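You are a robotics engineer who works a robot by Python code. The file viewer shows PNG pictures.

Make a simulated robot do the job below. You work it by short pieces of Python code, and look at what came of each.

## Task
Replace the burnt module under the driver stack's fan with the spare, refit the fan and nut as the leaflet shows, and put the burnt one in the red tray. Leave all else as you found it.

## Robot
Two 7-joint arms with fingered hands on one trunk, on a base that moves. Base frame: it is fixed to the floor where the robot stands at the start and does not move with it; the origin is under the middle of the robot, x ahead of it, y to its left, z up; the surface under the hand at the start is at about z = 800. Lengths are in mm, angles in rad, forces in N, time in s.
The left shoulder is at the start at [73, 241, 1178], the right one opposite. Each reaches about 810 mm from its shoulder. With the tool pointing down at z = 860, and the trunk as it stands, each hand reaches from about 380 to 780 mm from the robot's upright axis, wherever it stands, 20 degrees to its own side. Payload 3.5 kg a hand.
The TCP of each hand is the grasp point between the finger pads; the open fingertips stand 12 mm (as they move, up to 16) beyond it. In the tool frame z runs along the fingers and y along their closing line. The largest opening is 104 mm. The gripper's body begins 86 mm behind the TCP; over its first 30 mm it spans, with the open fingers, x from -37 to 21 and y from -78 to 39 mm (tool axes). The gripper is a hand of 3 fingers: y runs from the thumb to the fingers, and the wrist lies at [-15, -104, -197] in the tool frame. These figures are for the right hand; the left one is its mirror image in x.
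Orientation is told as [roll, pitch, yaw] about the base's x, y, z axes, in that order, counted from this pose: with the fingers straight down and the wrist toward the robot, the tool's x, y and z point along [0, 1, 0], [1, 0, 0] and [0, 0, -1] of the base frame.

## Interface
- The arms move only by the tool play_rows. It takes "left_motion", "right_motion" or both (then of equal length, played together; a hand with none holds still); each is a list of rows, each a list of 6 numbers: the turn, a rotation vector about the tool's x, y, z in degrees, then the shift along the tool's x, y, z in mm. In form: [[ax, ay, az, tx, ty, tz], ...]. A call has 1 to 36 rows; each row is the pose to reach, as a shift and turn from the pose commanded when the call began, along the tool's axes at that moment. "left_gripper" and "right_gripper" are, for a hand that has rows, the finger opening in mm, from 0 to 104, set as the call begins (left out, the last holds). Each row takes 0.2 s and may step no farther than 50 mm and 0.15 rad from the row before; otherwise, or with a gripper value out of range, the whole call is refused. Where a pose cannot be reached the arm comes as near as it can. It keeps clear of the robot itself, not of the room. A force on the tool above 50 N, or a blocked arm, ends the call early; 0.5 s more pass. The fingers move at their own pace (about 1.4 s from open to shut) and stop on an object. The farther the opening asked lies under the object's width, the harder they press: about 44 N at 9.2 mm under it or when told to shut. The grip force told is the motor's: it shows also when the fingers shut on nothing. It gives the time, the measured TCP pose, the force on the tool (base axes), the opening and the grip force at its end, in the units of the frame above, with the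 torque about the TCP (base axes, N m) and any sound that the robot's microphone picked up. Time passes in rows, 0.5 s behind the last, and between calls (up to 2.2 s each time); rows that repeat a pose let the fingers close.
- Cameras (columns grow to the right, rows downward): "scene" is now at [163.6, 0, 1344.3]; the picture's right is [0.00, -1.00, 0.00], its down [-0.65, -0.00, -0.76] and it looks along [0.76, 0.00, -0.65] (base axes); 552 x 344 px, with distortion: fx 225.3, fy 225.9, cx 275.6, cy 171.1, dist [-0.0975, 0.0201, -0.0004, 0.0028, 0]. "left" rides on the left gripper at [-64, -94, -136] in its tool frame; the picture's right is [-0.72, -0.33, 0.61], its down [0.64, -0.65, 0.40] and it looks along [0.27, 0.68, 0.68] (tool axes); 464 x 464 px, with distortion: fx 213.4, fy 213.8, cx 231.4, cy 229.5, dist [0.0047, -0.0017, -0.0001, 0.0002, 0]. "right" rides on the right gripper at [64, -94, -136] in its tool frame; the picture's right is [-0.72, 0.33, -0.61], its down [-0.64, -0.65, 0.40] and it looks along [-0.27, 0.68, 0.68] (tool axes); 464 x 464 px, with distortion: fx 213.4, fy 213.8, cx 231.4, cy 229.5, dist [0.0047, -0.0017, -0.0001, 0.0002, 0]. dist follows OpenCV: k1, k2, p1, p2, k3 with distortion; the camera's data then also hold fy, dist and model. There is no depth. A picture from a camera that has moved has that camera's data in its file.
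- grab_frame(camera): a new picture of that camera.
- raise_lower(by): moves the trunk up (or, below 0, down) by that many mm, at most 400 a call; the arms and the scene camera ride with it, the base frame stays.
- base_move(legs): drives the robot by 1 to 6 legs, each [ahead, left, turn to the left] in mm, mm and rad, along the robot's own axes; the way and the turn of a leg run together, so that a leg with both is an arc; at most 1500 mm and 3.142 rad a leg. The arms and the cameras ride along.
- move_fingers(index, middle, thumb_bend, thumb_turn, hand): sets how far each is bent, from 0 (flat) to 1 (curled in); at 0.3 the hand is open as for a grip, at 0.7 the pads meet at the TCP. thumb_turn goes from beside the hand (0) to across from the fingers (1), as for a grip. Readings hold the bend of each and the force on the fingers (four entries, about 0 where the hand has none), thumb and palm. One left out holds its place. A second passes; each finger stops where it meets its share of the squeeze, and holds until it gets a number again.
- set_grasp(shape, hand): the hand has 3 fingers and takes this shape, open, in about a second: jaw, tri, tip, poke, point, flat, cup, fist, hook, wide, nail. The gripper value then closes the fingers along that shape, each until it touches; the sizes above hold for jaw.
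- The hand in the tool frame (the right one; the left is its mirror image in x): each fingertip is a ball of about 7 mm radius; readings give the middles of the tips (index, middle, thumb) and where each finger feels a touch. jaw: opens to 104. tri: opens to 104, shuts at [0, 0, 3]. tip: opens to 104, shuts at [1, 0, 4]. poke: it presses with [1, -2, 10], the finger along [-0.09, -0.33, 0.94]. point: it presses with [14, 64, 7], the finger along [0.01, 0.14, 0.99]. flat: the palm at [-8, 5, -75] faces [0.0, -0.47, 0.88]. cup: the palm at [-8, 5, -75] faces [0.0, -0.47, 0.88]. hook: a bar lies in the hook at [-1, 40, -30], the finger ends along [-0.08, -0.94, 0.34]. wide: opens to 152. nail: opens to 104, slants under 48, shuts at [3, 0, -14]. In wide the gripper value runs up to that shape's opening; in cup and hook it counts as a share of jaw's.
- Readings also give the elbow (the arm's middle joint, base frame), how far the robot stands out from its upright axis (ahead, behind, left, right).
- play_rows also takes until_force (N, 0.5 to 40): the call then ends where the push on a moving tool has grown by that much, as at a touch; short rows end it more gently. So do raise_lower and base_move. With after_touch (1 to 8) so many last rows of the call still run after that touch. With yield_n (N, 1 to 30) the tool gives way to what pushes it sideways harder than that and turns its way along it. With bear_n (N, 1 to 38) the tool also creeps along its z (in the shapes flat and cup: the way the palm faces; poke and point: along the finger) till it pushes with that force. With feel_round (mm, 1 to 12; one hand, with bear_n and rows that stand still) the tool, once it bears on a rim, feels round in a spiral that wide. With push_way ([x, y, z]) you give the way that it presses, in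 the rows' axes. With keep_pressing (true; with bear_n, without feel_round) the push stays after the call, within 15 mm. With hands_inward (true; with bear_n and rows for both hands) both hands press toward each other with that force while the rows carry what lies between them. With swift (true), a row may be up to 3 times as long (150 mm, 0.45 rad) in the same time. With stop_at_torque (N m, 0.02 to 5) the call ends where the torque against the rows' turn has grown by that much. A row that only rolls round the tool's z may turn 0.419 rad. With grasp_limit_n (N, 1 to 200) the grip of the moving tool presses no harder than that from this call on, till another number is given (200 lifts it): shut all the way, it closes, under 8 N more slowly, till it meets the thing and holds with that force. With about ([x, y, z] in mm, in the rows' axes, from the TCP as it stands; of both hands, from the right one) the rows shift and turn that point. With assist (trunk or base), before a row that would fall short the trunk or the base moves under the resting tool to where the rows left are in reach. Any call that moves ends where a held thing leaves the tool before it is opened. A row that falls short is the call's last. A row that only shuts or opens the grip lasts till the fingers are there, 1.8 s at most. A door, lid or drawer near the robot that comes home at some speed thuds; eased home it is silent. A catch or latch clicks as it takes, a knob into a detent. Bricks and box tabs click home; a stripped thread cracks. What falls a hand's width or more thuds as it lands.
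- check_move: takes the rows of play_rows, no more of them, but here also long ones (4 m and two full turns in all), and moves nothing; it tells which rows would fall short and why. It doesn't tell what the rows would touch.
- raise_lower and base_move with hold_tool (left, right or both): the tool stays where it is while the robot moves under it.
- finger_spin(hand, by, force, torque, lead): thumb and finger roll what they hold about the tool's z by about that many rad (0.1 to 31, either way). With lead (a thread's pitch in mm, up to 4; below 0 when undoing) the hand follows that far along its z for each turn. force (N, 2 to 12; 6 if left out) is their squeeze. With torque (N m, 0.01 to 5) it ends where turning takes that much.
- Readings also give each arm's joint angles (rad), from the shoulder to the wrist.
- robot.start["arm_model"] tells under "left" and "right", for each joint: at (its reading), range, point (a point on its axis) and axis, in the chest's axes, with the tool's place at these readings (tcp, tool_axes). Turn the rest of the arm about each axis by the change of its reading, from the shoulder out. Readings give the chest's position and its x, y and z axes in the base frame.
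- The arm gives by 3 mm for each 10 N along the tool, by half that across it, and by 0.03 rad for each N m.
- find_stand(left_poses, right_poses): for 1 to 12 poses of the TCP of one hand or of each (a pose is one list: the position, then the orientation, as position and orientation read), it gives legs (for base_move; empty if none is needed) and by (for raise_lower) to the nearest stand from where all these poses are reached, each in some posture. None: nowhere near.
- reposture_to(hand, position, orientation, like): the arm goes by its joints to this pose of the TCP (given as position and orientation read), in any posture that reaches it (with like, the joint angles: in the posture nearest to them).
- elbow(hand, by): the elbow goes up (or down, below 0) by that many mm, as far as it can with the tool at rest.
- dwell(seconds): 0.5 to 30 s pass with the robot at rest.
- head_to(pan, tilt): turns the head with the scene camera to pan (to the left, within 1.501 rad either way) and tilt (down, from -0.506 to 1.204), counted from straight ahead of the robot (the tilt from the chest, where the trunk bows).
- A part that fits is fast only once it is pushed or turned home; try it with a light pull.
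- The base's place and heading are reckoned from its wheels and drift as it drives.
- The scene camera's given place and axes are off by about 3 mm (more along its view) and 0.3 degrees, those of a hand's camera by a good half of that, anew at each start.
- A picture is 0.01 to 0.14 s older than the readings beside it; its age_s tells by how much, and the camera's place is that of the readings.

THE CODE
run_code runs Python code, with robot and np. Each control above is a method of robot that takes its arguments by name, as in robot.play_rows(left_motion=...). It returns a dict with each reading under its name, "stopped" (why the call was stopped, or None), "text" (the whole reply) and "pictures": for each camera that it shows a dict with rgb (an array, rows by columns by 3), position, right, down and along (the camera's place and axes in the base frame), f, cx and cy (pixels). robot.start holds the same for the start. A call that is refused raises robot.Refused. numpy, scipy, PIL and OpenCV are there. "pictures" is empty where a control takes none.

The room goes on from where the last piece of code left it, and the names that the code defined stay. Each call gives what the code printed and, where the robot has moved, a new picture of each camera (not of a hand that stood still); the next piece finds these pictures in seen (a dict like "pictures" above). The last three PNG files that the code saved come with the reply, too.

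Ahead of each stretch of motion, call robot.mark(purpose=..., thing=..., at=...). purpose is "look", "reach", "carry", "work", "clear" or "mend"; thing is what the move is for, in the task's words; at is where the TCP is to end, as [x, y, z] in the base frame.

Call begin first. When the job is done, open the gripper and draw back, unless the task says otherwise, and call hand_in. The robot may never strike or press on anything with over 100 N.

Request:
begin()

```text
The code runs in /workdir/runs/start0.
clock: 0.0
left_position: [487.0, 214.9, 954.4]
left_orientation: [-0.002, 0.0, -0.002]
left_force: [0.5, 0.3, 0.7]
left_moment: [0.01, -0.01, 0.0]
left_grip_width: 103.7
left_grasp_force: 0.1
left_shape: jaw
left_bend: [0.3, 0.3, 0.3, 0.97]
left_finger forces: [0.0, 0.0, 0.0, 0.0, 0.0, 0.0]
left_fingertips: [[-6.2, 58.1, 3.3], [10.4, 59.3, 4.2], [0.1, -59.2, 1.9]]
left_joint angles: [0.641, 0.323, -0.243, 2.217, 0.293, -1.965, 0.415]
left_elbow: [231.7, 331.0, 937.5]
right_position: [534.2, -191.3, 1048.4]
right_orientation: [0.0, 0.002, 0.001]
right_force: [-0.2, -0.2, 0.4]
right_moment: [0.01, 0.03, -0.03]
right_grip_width: 103.7
right_grasp_force: 0.0
right_shape: jaw
right_bend: [0.3, 0.3, 0.3, 0.97]
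right_finger forces: [0.0, 0.1, 0.0, 0.0, 0.0, 0.1]
right_fingertips: [[6.0, 57.9, 3.3], [-10.2, 59.0, 3.7], [0.7, -60.4, 1.4]]
right_joint angles: [1.108, 0.44, -0.494, 1.99, 0.59, -2.009, 0.674]
right_elbow: [317.9, -357.5, 1037.9]
trunk travel left (down, up): [-275.0, 479.0]
robot x, y, heading: [-1.4, -0.4, 0.005]
stands out: [610.0, 240.0, 393.0, 428.0]
chest position: [54.2, -0.8, 1181.4]
chest axes: [[0.989, 0.0, -0.1482], [0.0, 1.0, 0.0], [0.1482, 0.0, 0.989]]
head pan, tilt: [0.0, 0.703]
at 0 s; pictures: scene, right, left
```

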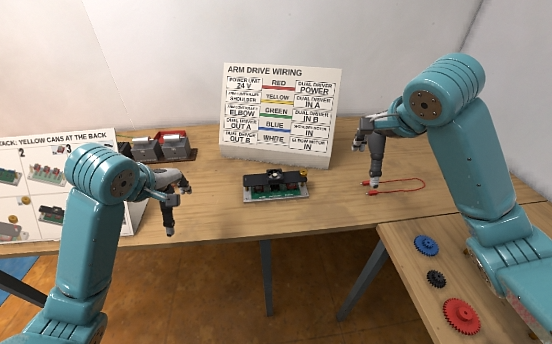

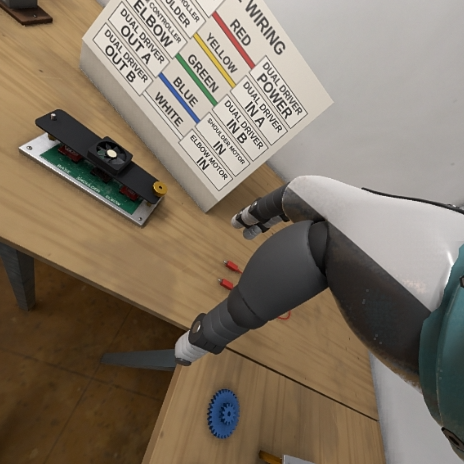

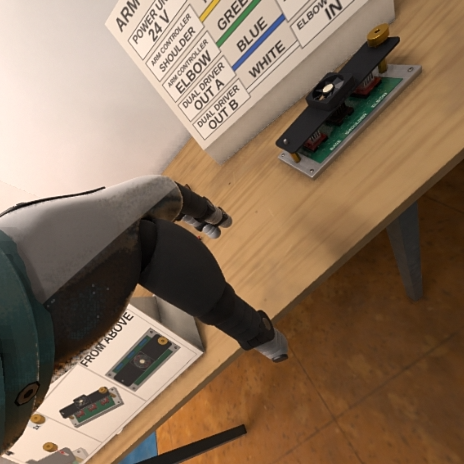

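```python
import numpy as np, cv2
from PIL import Image
print(robot.start.keys())
for k,v in robot.start.items():
    if k not in('pictures','text'): print(k, v)
P=robot.start['pictures']
for c in P:
    print(c,{k:v for k,v in P[c].items() if k!='rgb'})
def save(im,name,s=3,box=None):
    a=im
    if box: a=a[box[1]:box[3],box[0]:box[2]]
    a=cv2.resize(a,None,fx=s,fy=s,interpolation=cv2.INTER_CUBIC)
    Image.fromarray(a).save(name)
save(P['scene']['rgb'],'s.png',3)
save(P['left']['rgb'],'l.png',3)
save(P['right']['rgb'],'r.png',3)
```

```text
dict_keys(['stopped', 'text', 'clock', 'left_position', 'left_orientation', 'left_force', 'left_moment', 'left_grip_width', 'left_grasp_force', 'left_shape', 'left_bend', 'left_finger forces', 'left_fingertips', 'left_joint angles', 'left_elbow', 'right_position', 'right_orientation', 'right_force', 'right_moment', 'right_grip_width', 'right_grasp_force', 'right_shape', 'right_bend', 'right_finger forces', 'right_fingertips', 'right_joint angles', 'right_elbow', 'trunk travel left (down, up)', 'robot x, y, heading', 'stands out', 'chest position', 'chest axes', 'head pan, tilt', 'pictures', 'arm_model'])
stopped None
clock 0.0
left_position [487.0, 214.9, 954.4]
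left_orientation [-0.002, 0.0, -0.002]
left_force [0.5, 0.3, 0.7]
left_moment [0.01, -0.01, 0.0]
left_grip_width 103.7
left_grasp_force 0.1
left_shape jaw
left_bend [0.3, 0.3, 0.3, 0.97]
left_finger forces [0.0, 0.0, 0.0, 0.0, 0.0, 0.0]
left_fingertips [[-6.2, 58.1, 3.3], [10.4, 59.3, 4.2], [0.1, -59.2, 1.9]]
left_joint angles [0.641, 0.323, -0.243, 2.217, 0.293, -1.965, 0.415]
left_elbow [231.7, 331.0, 937.5]
right_position [534.2, -191.3, 1048.4]
right_orientation [0.0, 0.002, 0.001]
right_force [-0.2, -0.2, 0.4]
right_moment [0.01, 0.03, -0.03]
right_grip_width 103.7
right_grasp_force 0.0
right_shape jaw
right_bend [0.3, 0.3, 0.3, 0.97]
right_finger forces [0.0, 0.1, 0.0, 0.0, 0.0, 0.1]
right_fingertips [[6.0, 57.9, 3.3], [-10.2, 59.0, 3.7], [0.7, -60.4, 1.4]]
right_joint angles [1.108, 0.44, -0.494, 1.99, 0.59, -2.009, 0.674]
right_elbow [317.9, -357.5, 1037.9]
trunk travel left (down, up) [-275.0, 479.0]
robot x, y, heading [-1.4, -0.4, 0.005]
stands out [610.0, 240.0, 393.0, 428.0]
chest position [54.2, -0.8, 1181.4]
chest axes [[0.989, 0.0, -0.1482], [0.0, 1.0, 0.0], [0.1482, 0.0, 0.989]]
head pan, tilt [0.0, 0.703]
arm_model {'left': {'at': [0.64019, 0.32254, -0.24243, 2.2157, 0.29356, -1.96489, 0.41539], 'range': [[-1.15192, 2.96706], [-0.40143, 2.56563], [-2.56563, 2.56563], [0.03491, 2.51327], [-2.86234, 2.86234], [-2.00713, 2.00713], [-3.00197, 3.00197]], 'point': [[20.0, 173.5, 0.0], [20.0, 240.5, 0.0], [71.3, 269.2, -68.8], [214.5, 329.6, -214.5], [270.1, 299.8, -145.3], [330.3, 229.2, 19.7], [369.5, 229.2, -18.8]], 'axis': [[0.0, -1.0, 0.0], [0.802, 0.0, 0.5973], [-0.5665, -0.317, 0.7606], [-0.0087, -0.9207, -0.3902], [-0.318, 0.3725, -0.8719], [-0.2826, -0.915, -0.2879], [-0.7135, 0.0, 0.7006]], 'slides': [False, False, False, False, False, False, False],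 'tcp': [462.8, 214.1, -159.9], 'tool_axes': [[-0.0001, 1.0, 0.0], [0.989, 0.0001, 0.1482], [0.1482, 0.0, -0.989]]}, 'right': {'at': [1.10881, 0.44017, -0.49393, 1.99002, 0.58922, -2.008, 0.673], 'range': [[-1.15192, 2.96706], [-0.40143, 2.56563], [-2.56563, 2.56563], [0.03491, 2.51327], [-2.86234, 2.86234], [-2.00713, 2.00713], [-3.00197, 3.00197]], 'point': [[20.0, -173.5, 0.0], [20.0, -240.5, 0.0], [93.3, -279.1, -36.5], [280.7, -356.7, -101.6], [326.0, -312.5, -32.6], [362.7, -205.5, 119.2], [401.9, -205.5, 80.7]], 'axis': [[0.0, -1.0, 0.0], [-0.4458, 0.0, -0.8952], [0.8098, -0.4261, -0.4033], [-0.1245, -0.7965, 0.5917], [0.1941, 0.5652, 0.8018], [0.4372, -0.7815, 0.4451], [0.7134, -0.0001, -0.7008]], 'slides': [False, False, False, False, False, False, False], 'tcp': [495.2, -190.5, -60.4], 'tool_axes': [[-0.0005, 1.0, -0.0006], [0.989, 0.0006, 0.148], [0.148, -0.0005, -0.989]]}}
scene {'position': array([ 163.6,    0. , 1344.3]), 'right': array([ 8.e-04, -1.e+00,  0.e+00]), 'down': array([-6.465e-01, -5.000e-04, -7.629e-01]), 'along': array([ 7.629e-01,  6.000e-04, -6.465e-01]), 'f': 225.3, 'cx': 275.6, 'cy': 171.1, 'fy': 225.9, 'dist': array([-0.0975,  0.0201, -0.0004,  0.0028,  0.    ]), 'model': 'radial', 'age_s': 0.026}
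right {'position': array([ 440. , -128.3, 1183. ]), 'right': array([ 0.3271, -0.7203,  0.6116]), 'down': array([-0.6531, -0.6401, -0.4046]), 'along': array([ 0.6831, -0.2671, -0.6798]), 'f': 213.4, 'cx': 231.4, 'cy': 229.5, 'fy': 213.8, 'dist': array([ 0.0047, -0.0017, -0.0001,  0.0002,  0.    ]), 'model': 'radial', 'age_s': 0.029}
left {'position': array([ 392.4,  150.8, 1089.9]), 'right': array([-0.326 , -0.7189, -0.6139]), 'down': array([-0.6522,  0.6412, -0.4044]), 'along': array([ 0.6843,  0.2685, -0.6779]), 'f': 213.4, 'cx': 231.4, 'cy': 229.5, 'fy': 213.8, 'dist': array([ 0.0047, -0.0017, -0.0001,  0.0002,  0.    ]), 'model': 'radial', 'age_s': 0.038}
at 0 s; pictures: s.png, l.png, r.png
```

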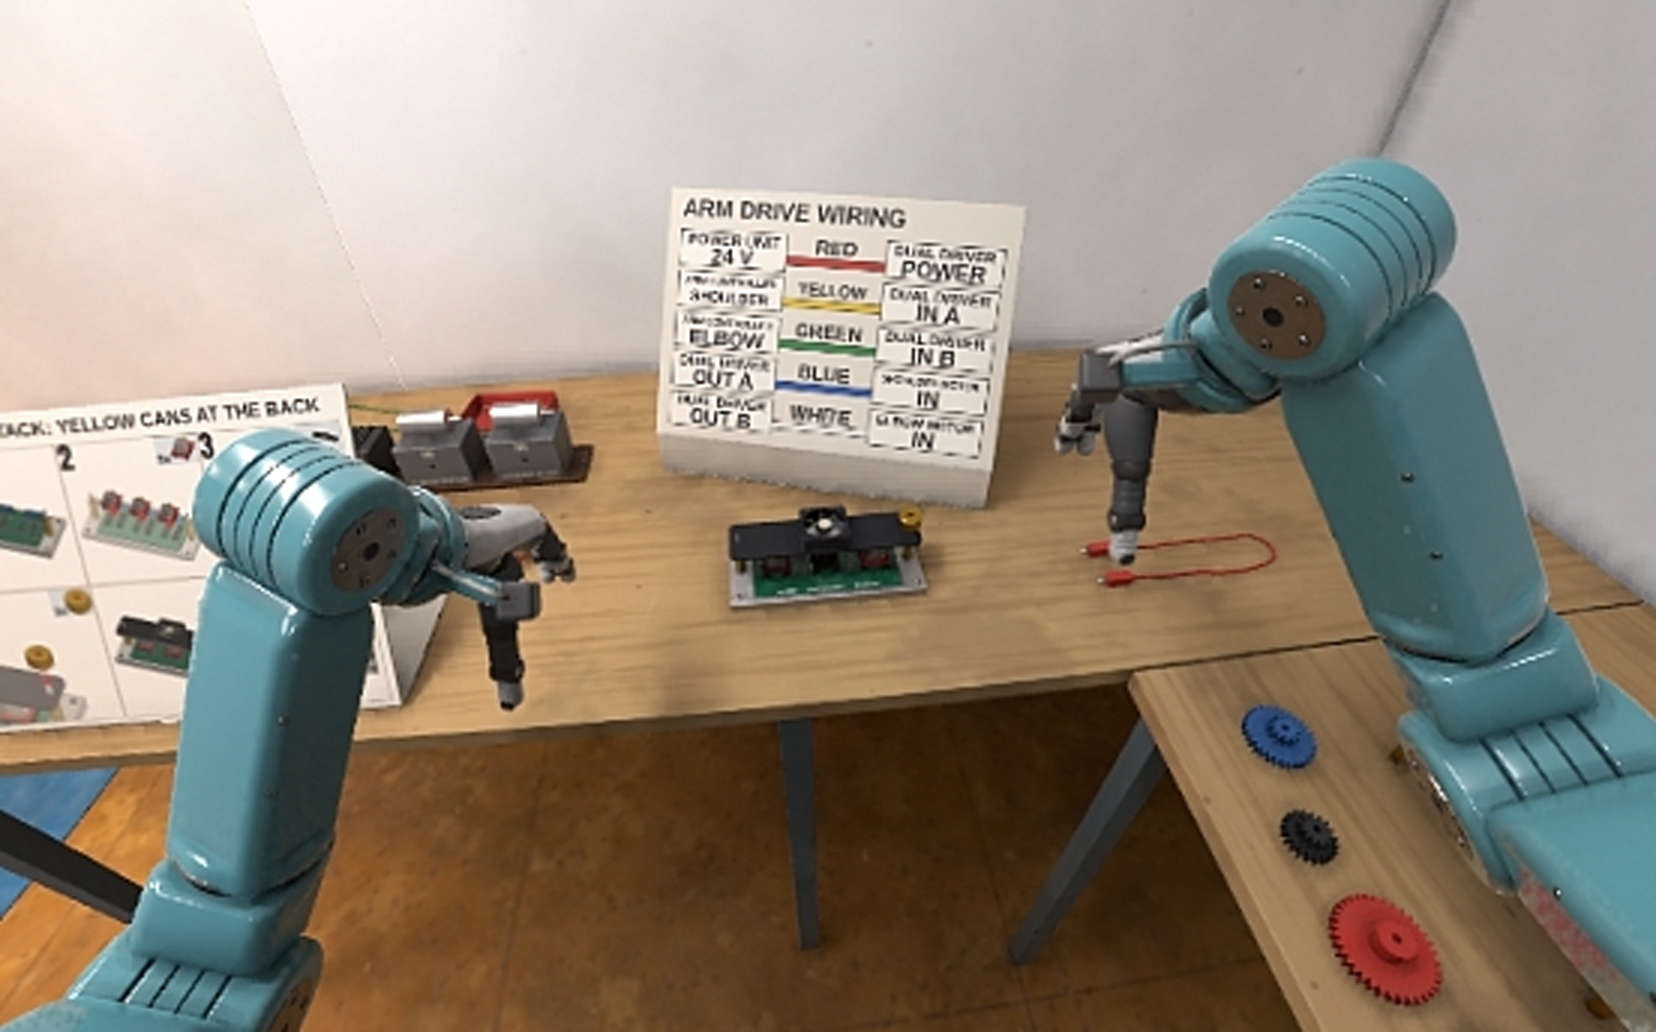

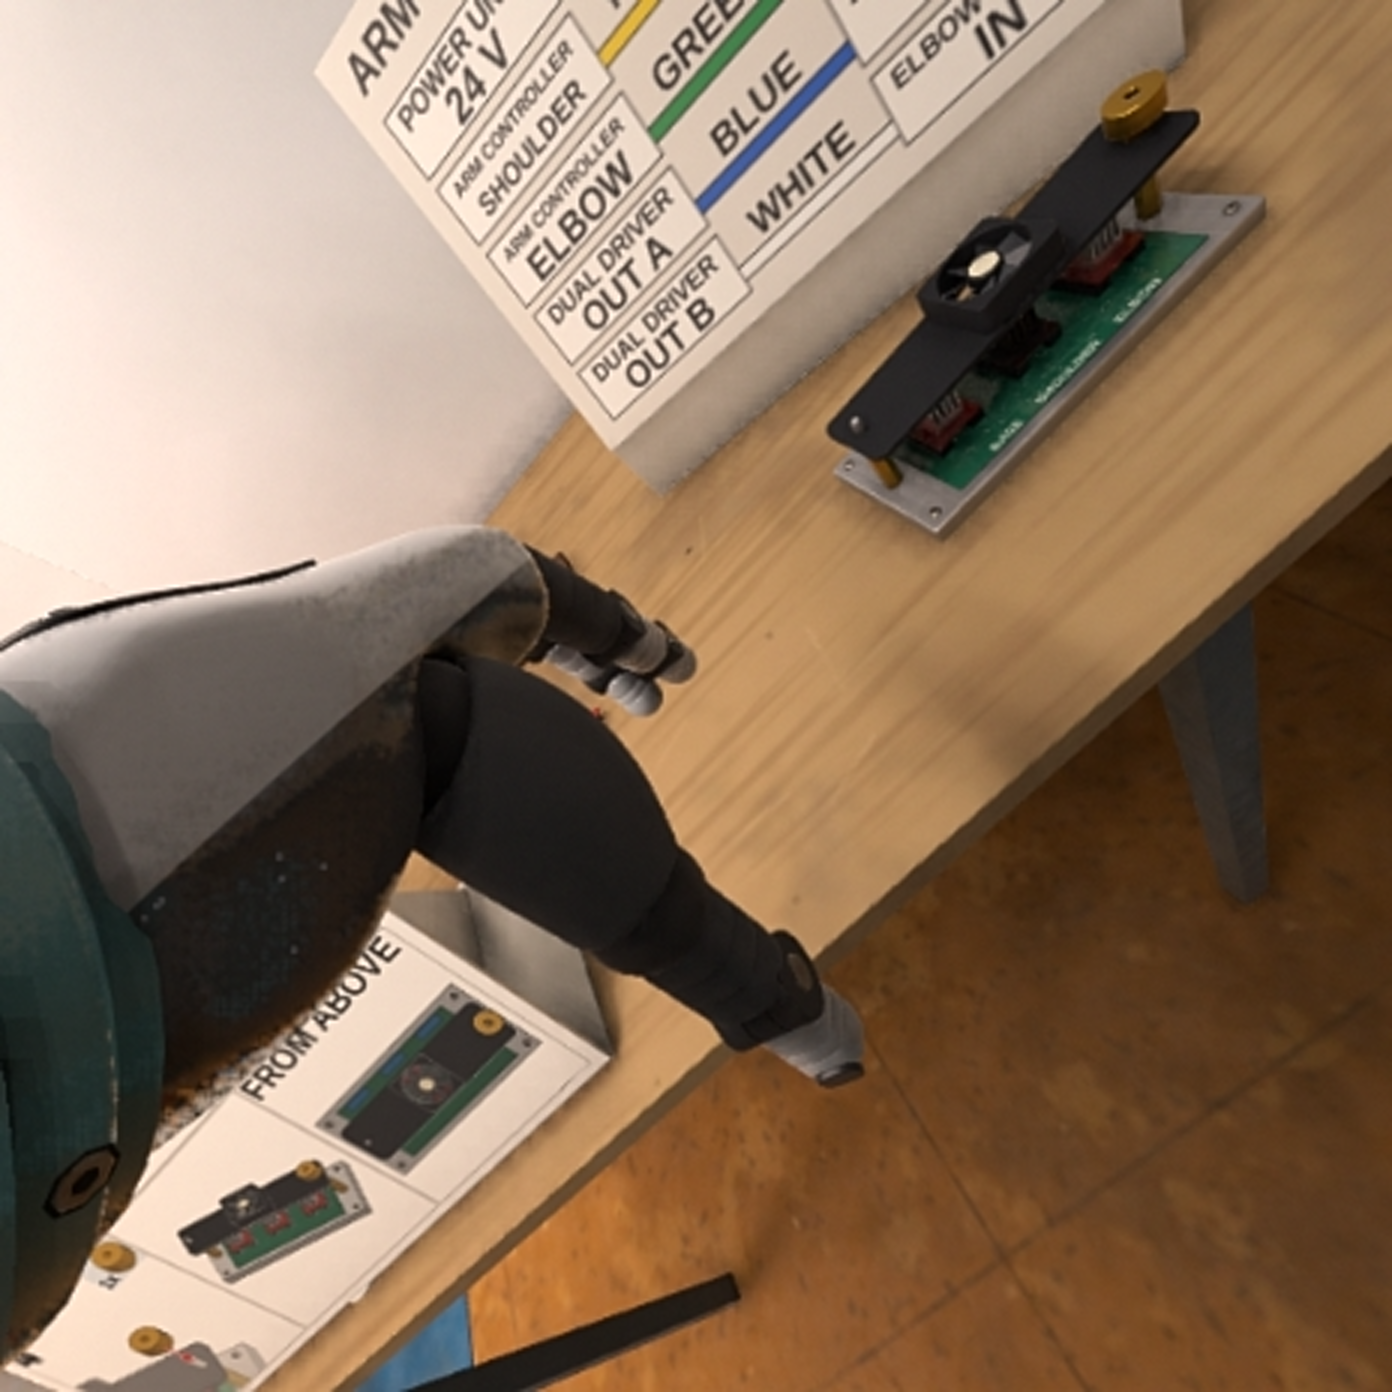

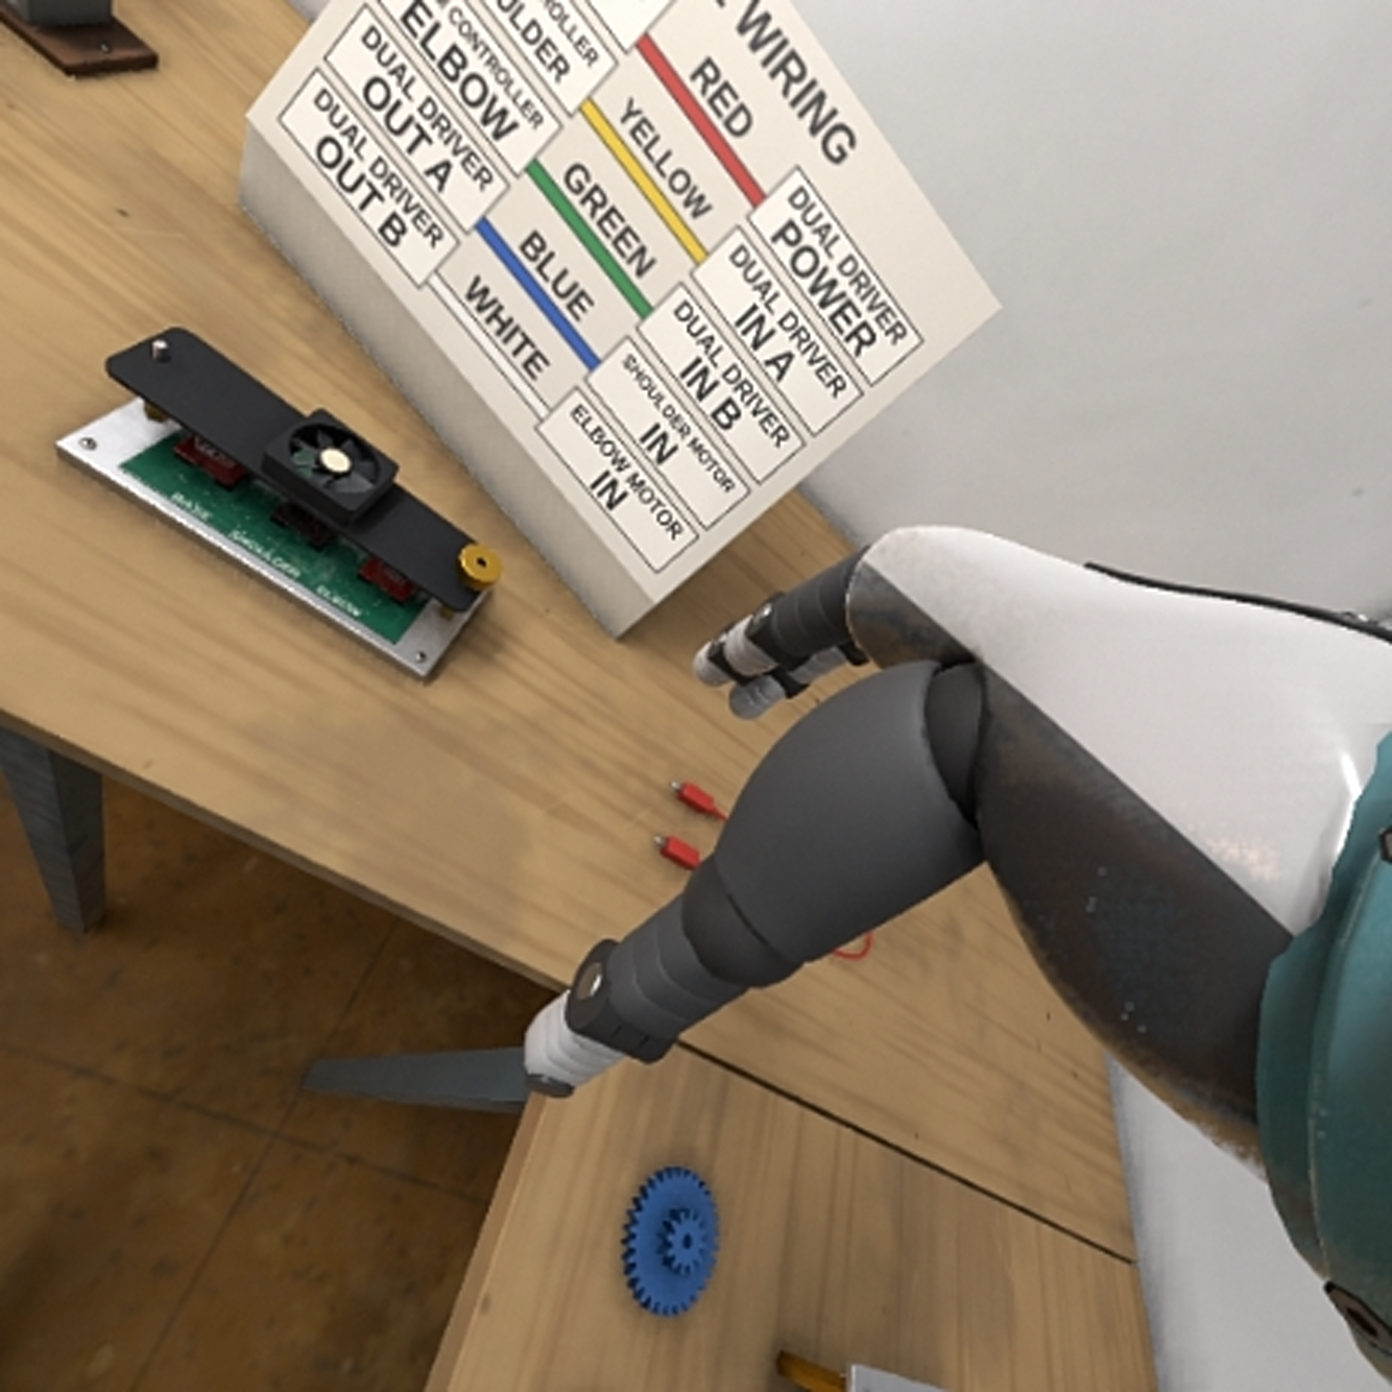

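```python
from scipy.spatial.transform import Rotation as Rot
def ray(p,u,v):
    K=np.array([[p['f'],0,p['cx']],[0,p.get('fy',p['f']),p['cy']],[0,0,1]])
    n=cv2.undistortPointsIter(np.array([[[u,v]]],float),K,np.array(p['dist'],float),None,None,(cv2.TERM_CRITERIA_COUNT|cv2.TERM_CRITERIA_EPS,50,1e-9))[0,0]
    d=n[0]*np.array(p['right'])+n[1]*np.array(p['down'])+np.array(p['along'])
    return np.array(p['position'],float),d/np.linalg.norm(d)
def onz(p,u,v,z):
    o,d=ray(p,u,v); return o+d*(z-o[2])/d[2]
def proj(p,X):
    X=np.atleast_2d(np.array(X,float))-np.array(p['position'])
    c=np.stack([X@np.array(p['right']),X@np.array(p['down']),X@np.array(p['along'])],1)
    K=np.array([[p['f'],0,p['cx']],[0,p.get('fy',p['f']),p['cy']],[0,0,1]])
    return cv2.projectPoints(c,np.zeros(3),np.zeros(3),K,np.array(p['dist'],float))[0][:,0]
def tri(obs):
    A=np.zeros((3,3));b=np.zeros(3);rs=[]
    for p,u,v in obs:
        o,d=ray(p,u,v);M=np.eye(3)-np.outer(d,d);A+=M;b+=M@o;rs.append((o,M))
    X=np.linalg.solve(A,b)
    return X,[round(float(np.linalg.norm(M@(X-o))),1) for o,M in rs]
def crop(p,box,s,name,grid=True):
    a=p['rgb'] if isinstance(p,dict) else p
    x0,y0,x1,y1=box
    a=cv2.resize(a[y0:y1,x0:x1],None,fx=s,fy=s,interpolation=cv2.INTER_CUBIC).copy()
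    if grid:
        st=10 if (x1-x0)<=200 else 20
        for x in range((x0//st+1)*st,x1,st):
            X=int((x-x0+.5)*s); cv2.line(a,(X,0),(X,8),(255,255,0),1); cv2.putText(a,str(x),(X-12,20),0,0.4,(255,255,0),1)
        for y in range((y0//st+1)*st,y1,st):
            Y=int((y-y0+.5)*s); cv2.line(a,(0,Y),(8,Y),(255,255,0),1); cv2.putText(a,str(y),(10,Y+4),0,0.4,(255,255,0),1)
    Image.fromarray(a).save(name)
P0=P
f3=lambda u,v:((u+.5)/3-.5,(v+.5)/3-.5)
np.set_printoptions(precision=1,suppress=True)
print('nut',tri([(P['left'],*f3(1131,93)),(P['right'],*f3(481,563)),(P['scene'],*f3(910,514))]))
print('pin',tri([(P['left'],*f3(857,423)),(P['right'],*f3(160,346))]))
print('fan',tri([(P['left'],*f3(984,264)),(P['right'],*f3(336,460)),(P['scene'],*f3(824,523))]))
print('screwFL',tri([(P['left'],*f3(935,512)),(P['right'],*f3(88,442))]))
print('screwFR',tri([(P['left'],*f3(1231,209)),(P['right'],*f3(421,656))]))
crop(P['left'],(265,10,435,190),7,'l.png')
crop(P['right'],(10,95,180,235),7,'r.png')
crop(P['scene'],(90,120,320,240),6,'s.png')
```

```text
nut (array([708.4, -88.7, 878.6]), [1.5, 2.6, 3.9])
pin (array([686.1,  90.8, 866.6]), [0.5, 0.5])
fan (array([698.1,   1.6, 875.5]), [2.2, 2.0, 4.1])
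screwFL (array([646.5,  90.2, 818. ]), [0.3, 0.3])
screwFR (array([669.8, -98.6, 816.3]), [0.2, 0.2])
at 0 s; pictures: l.png, r.png, s.png
```

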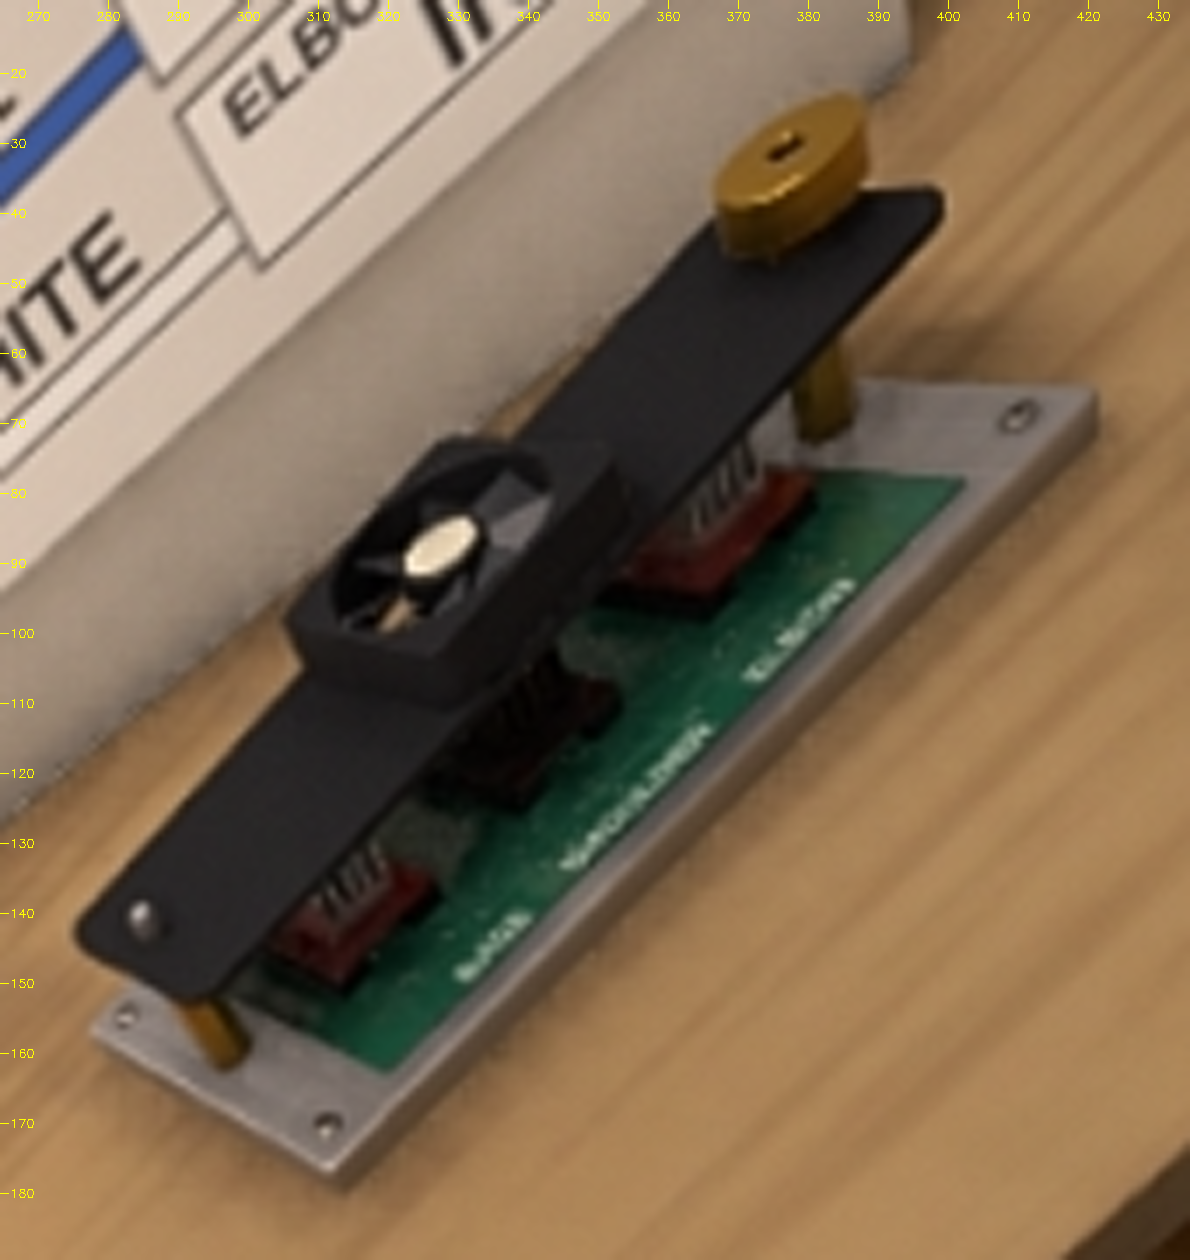

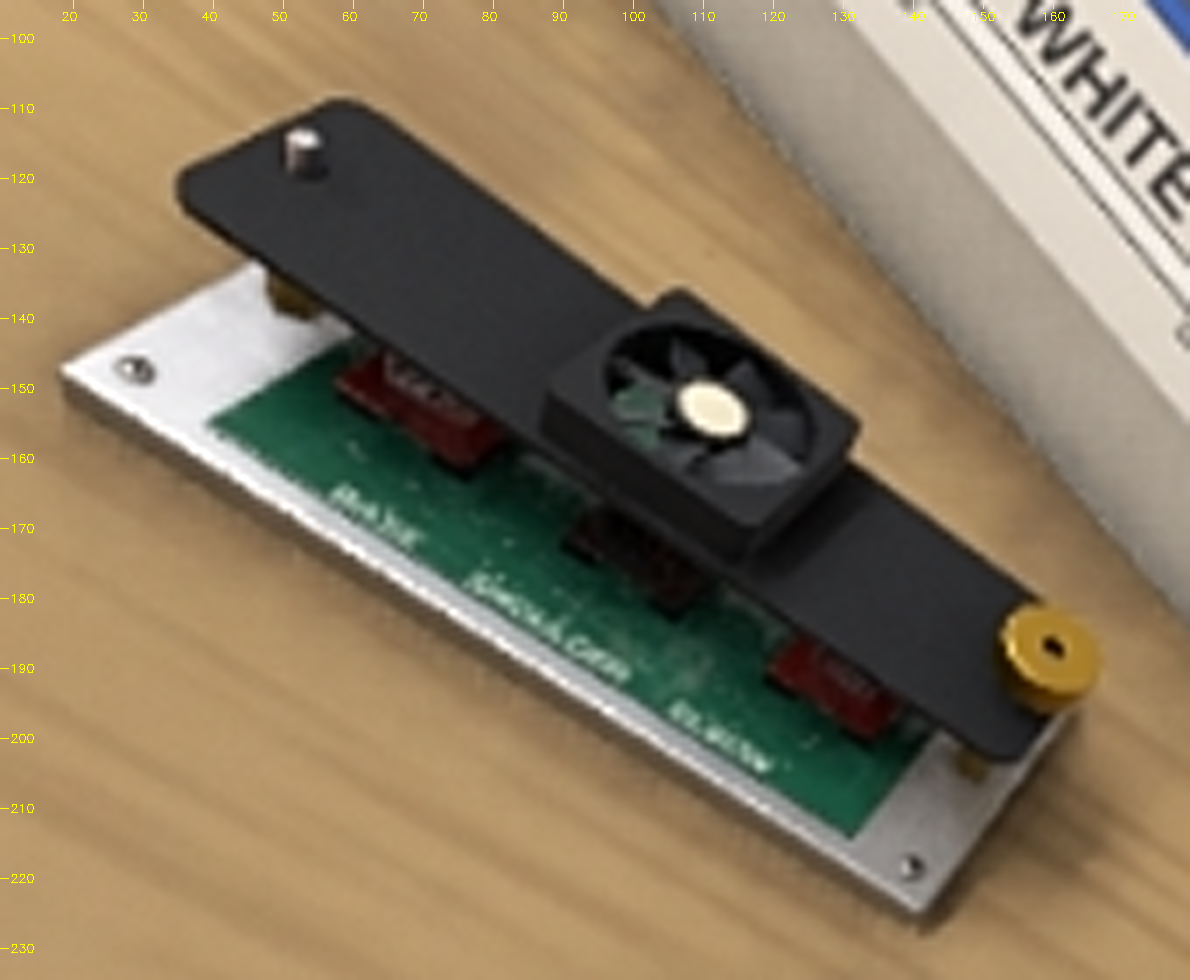

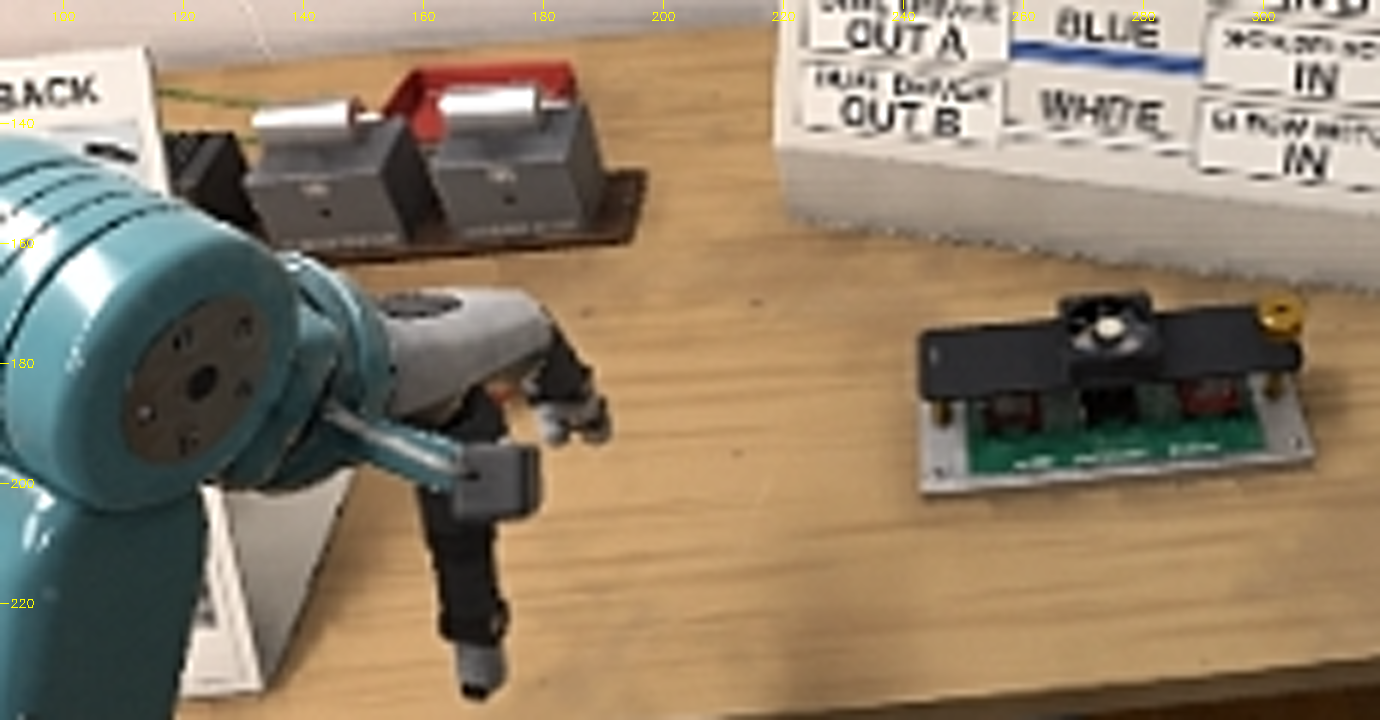

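```python
robot.mark(purpose="look",thing="leaflet",at=[487,215,954])
r=robot.head_to(pan=0.7,tilt=0.7)
print(r['text'])
g=robot.grab_frame(camera='scene')
print(g.keys())
S1=g['pictures']['scene']
save(S1['rgb'],'s.png',3)
```

```text
clock: 1.5
left_position: [487.0, 214.9, 954.4]
left_orientation: [-0.002, 0.0, -0.002]
left_force: [0.4, -1.1, 0.1]
left_moment: [0.0, -0.02, -0.02]
left_grip_width: 103.7
left_grasp_force: 0.1
left_shape: jaw
left_bend: [0.3, 0.3, 0.3, 0.97]
left_finger forces: [0.1, 0.0, 0.1, 0.0, 0.0, 0.0]
left_fingertips: [[-6.2, 58.1, 3.3], [10.4, 59.3, 4.2], [0.1, -59.2, 1.9]]
left_joint angles: [0.641, 0.323, -0.243, 2.217, 0.293, -1.965, 0.415]
left_elbow: [231.7, 331.0, 937.5]
right_position: [534.2, -191.3, 1048.4]
right_orientation: [0.0, 0.002, 0.001]
right_force: [-0.1, -0.1, 0.2]
right_moment: [0.02, 0.0, 0.03]
right_grip_width: 103.7
right_grasp_force: 0.0
right_shape: jaw
right_bend: [0.3, 0.3, 0.3, 0.97]
right_finger forces: [0.1, 0.0, 0.1, 0.1, 0.0, 0.0]
right_fingertips: [[6.0, 57.9, 3.3], [-10.2, 59.0, 3.7], [0.7, -60.4, 1.4]]
right_joint angles: [1.108, 0.44, -0.494, 1.99, 0.59, -2.009, 0.674]
right_elbow: [317.9, -357.5, 1037.9]
trunk travel left (down, up): [-275.0, 479.0]
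robot x, y, heading: [-1.4, -0.4, 0.005]
stands out: [610.0, 240.0, 393.0, 428.0]
chest position: [54.2, -0.8, 1181.4]
chest axes: [[0.989, 0.0, -0.1482], [0.0, 1.0, 0.0], [0.1482, 0.0, 0.989]]
head pan, tilt: [0.7, 0.7]
dict_keys(['stopped', 'text', 'taken', 'pictures'])
at 1 s; pictures: scene, s.png
```

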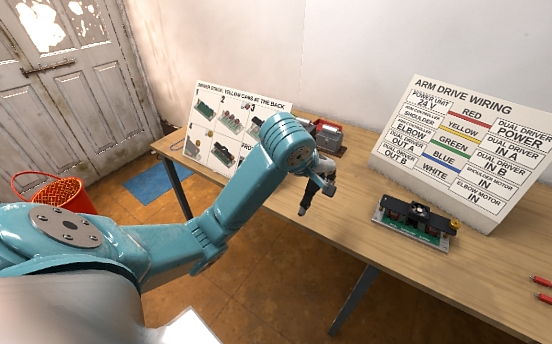

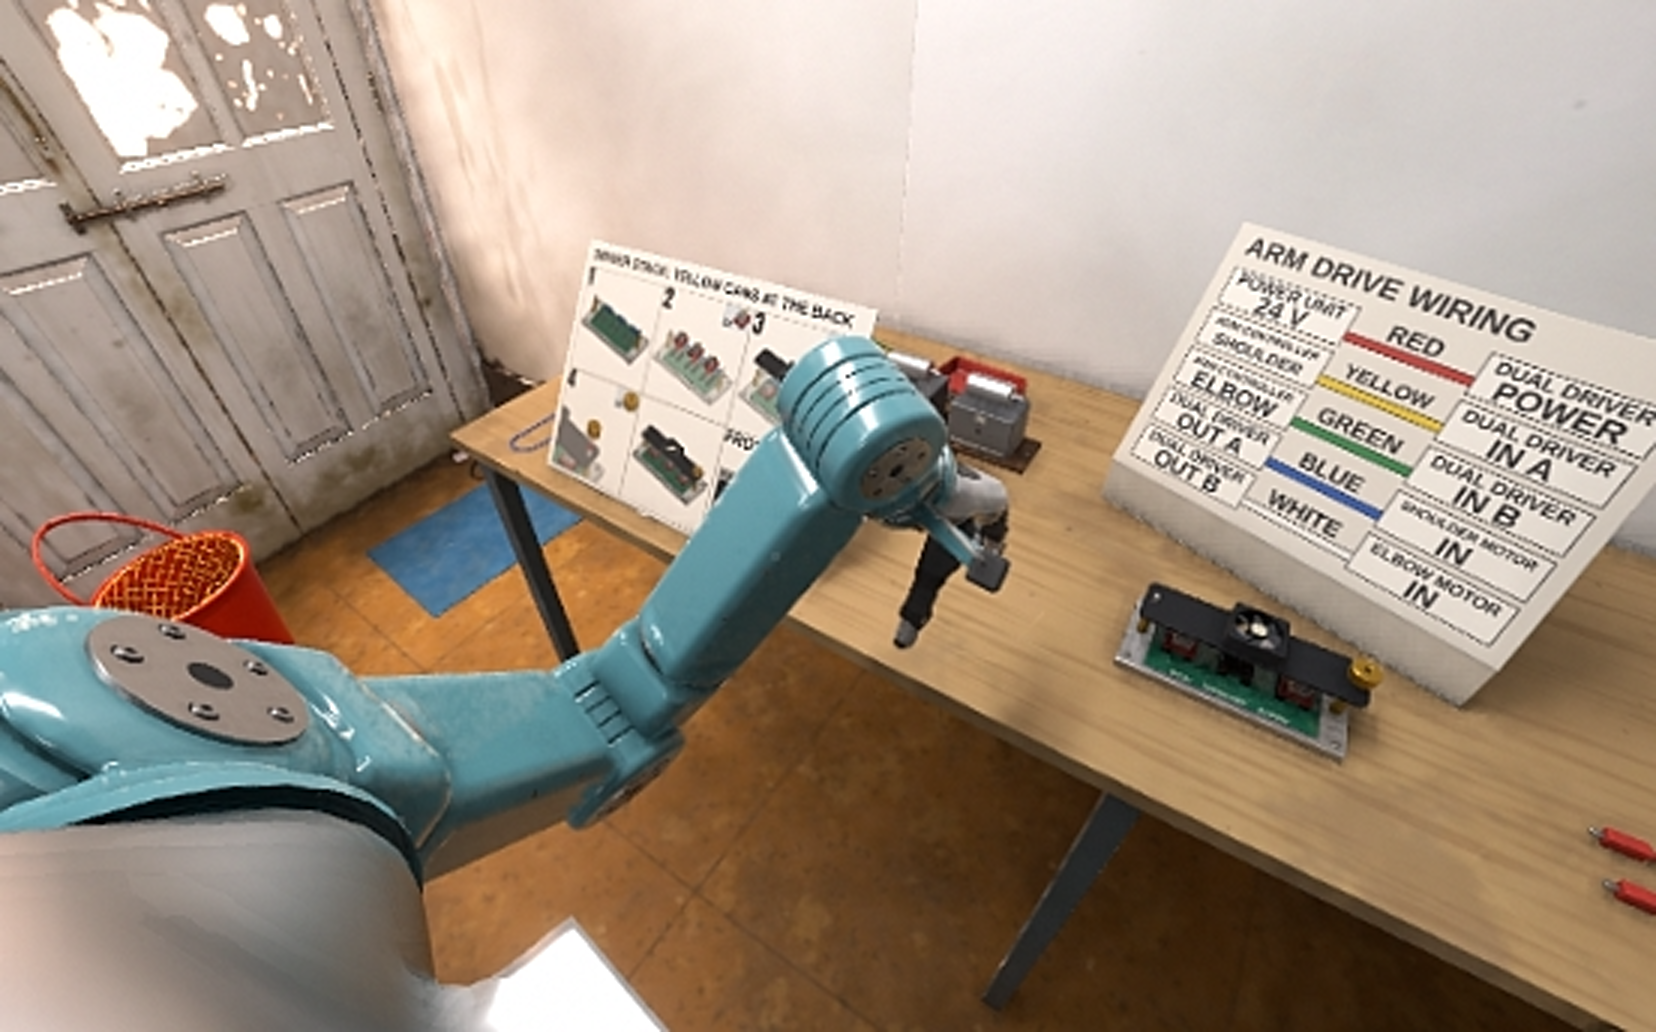

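```python
def avg(cam,n=6):
    ps=[robot.grab_frame(camera=cam)['pictures'][cam] for i in range(n)]
    p=dict(ps[-1]); p['rgb']=np.mean([q['rgb'].astype(float) for q in ps],0).round().astype(np.uint8); return p
S1=avg('scene'); L1=avg('left')
crop(S1,(175,70,350,190),8,'s.png')
crop(L1,(0,290,220,464),6,'l.png')
crop(P0['scene'],(0,120,140,250),8,'s0.png')
print('tray',[onz(P0['scene'],u,v,835) for u,v in [(158.5,131),(184.5,130),(153,138)]])
print('tray',[onz(S1,*f3(u,v),835) for u,v in [(955,356),(1026,377),(940,366),(1026,397)]])
print('spare',onz(P0['scene'],174,184,820),onz(P0['left'],*f3(598,712),820))
print('leaflet',onz(P0['scene'],*f3(402,706),808),onz(P0['left'],*f3(610,1058),808),onz(S1,*f3(548,468),808))
print('wiring',onz(P0['scene'],*f3(663,472),808),onz(P0['scene'],*f3(986,508),808))
print(tri([(P0['left'],*f3(665,493)),(P0['right'],*f3(240,207))]), tri([(P0['left'],*f3(612,452)),(P0['right'],*f3(247,118))]))
print(tri([(P0['scene'],*f3(1026,207)),(P0['right'],*f3(1001,306))]), tri([(P0['left'],*f3(315,72)),(P0['scene'],*f3(672,187))]))
```

```text
tray [array([1049.2,  541.5,  835. ]), array([1054.3,  418.2,  835. ]), array([989., 542., 835.])]
tray [array([1046.5,  542.4,  835. ]), array([1059.1,  420.5,  835. ]), array([1001.1,  542.3,  835. ]), array([1003.1,  391.9,  835. ])]
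spare [713.3 351.  820. ] [712.8 331.1 820. ]
leaflet [513.3 408.2 808. ] [512.7 399.9 808. ] [459.1 820.9 808. ]
wiring [883.4 220.9 808. ] [ 808.7 -196.5  808. ]
(array([877.1, 207.9, 806.8]), [0.1, 0.1]) (array([880.1, 213.8, 864.5]), [0.5, 0.5])
(array([ 988.7, -231.2, 1117.8]), [1.0, 1.0]) (array([1044.9,  189.7, 1124.5]), [5.3, 5.3])
at 1 s; pictures: s.png, l.png, s0.png
```

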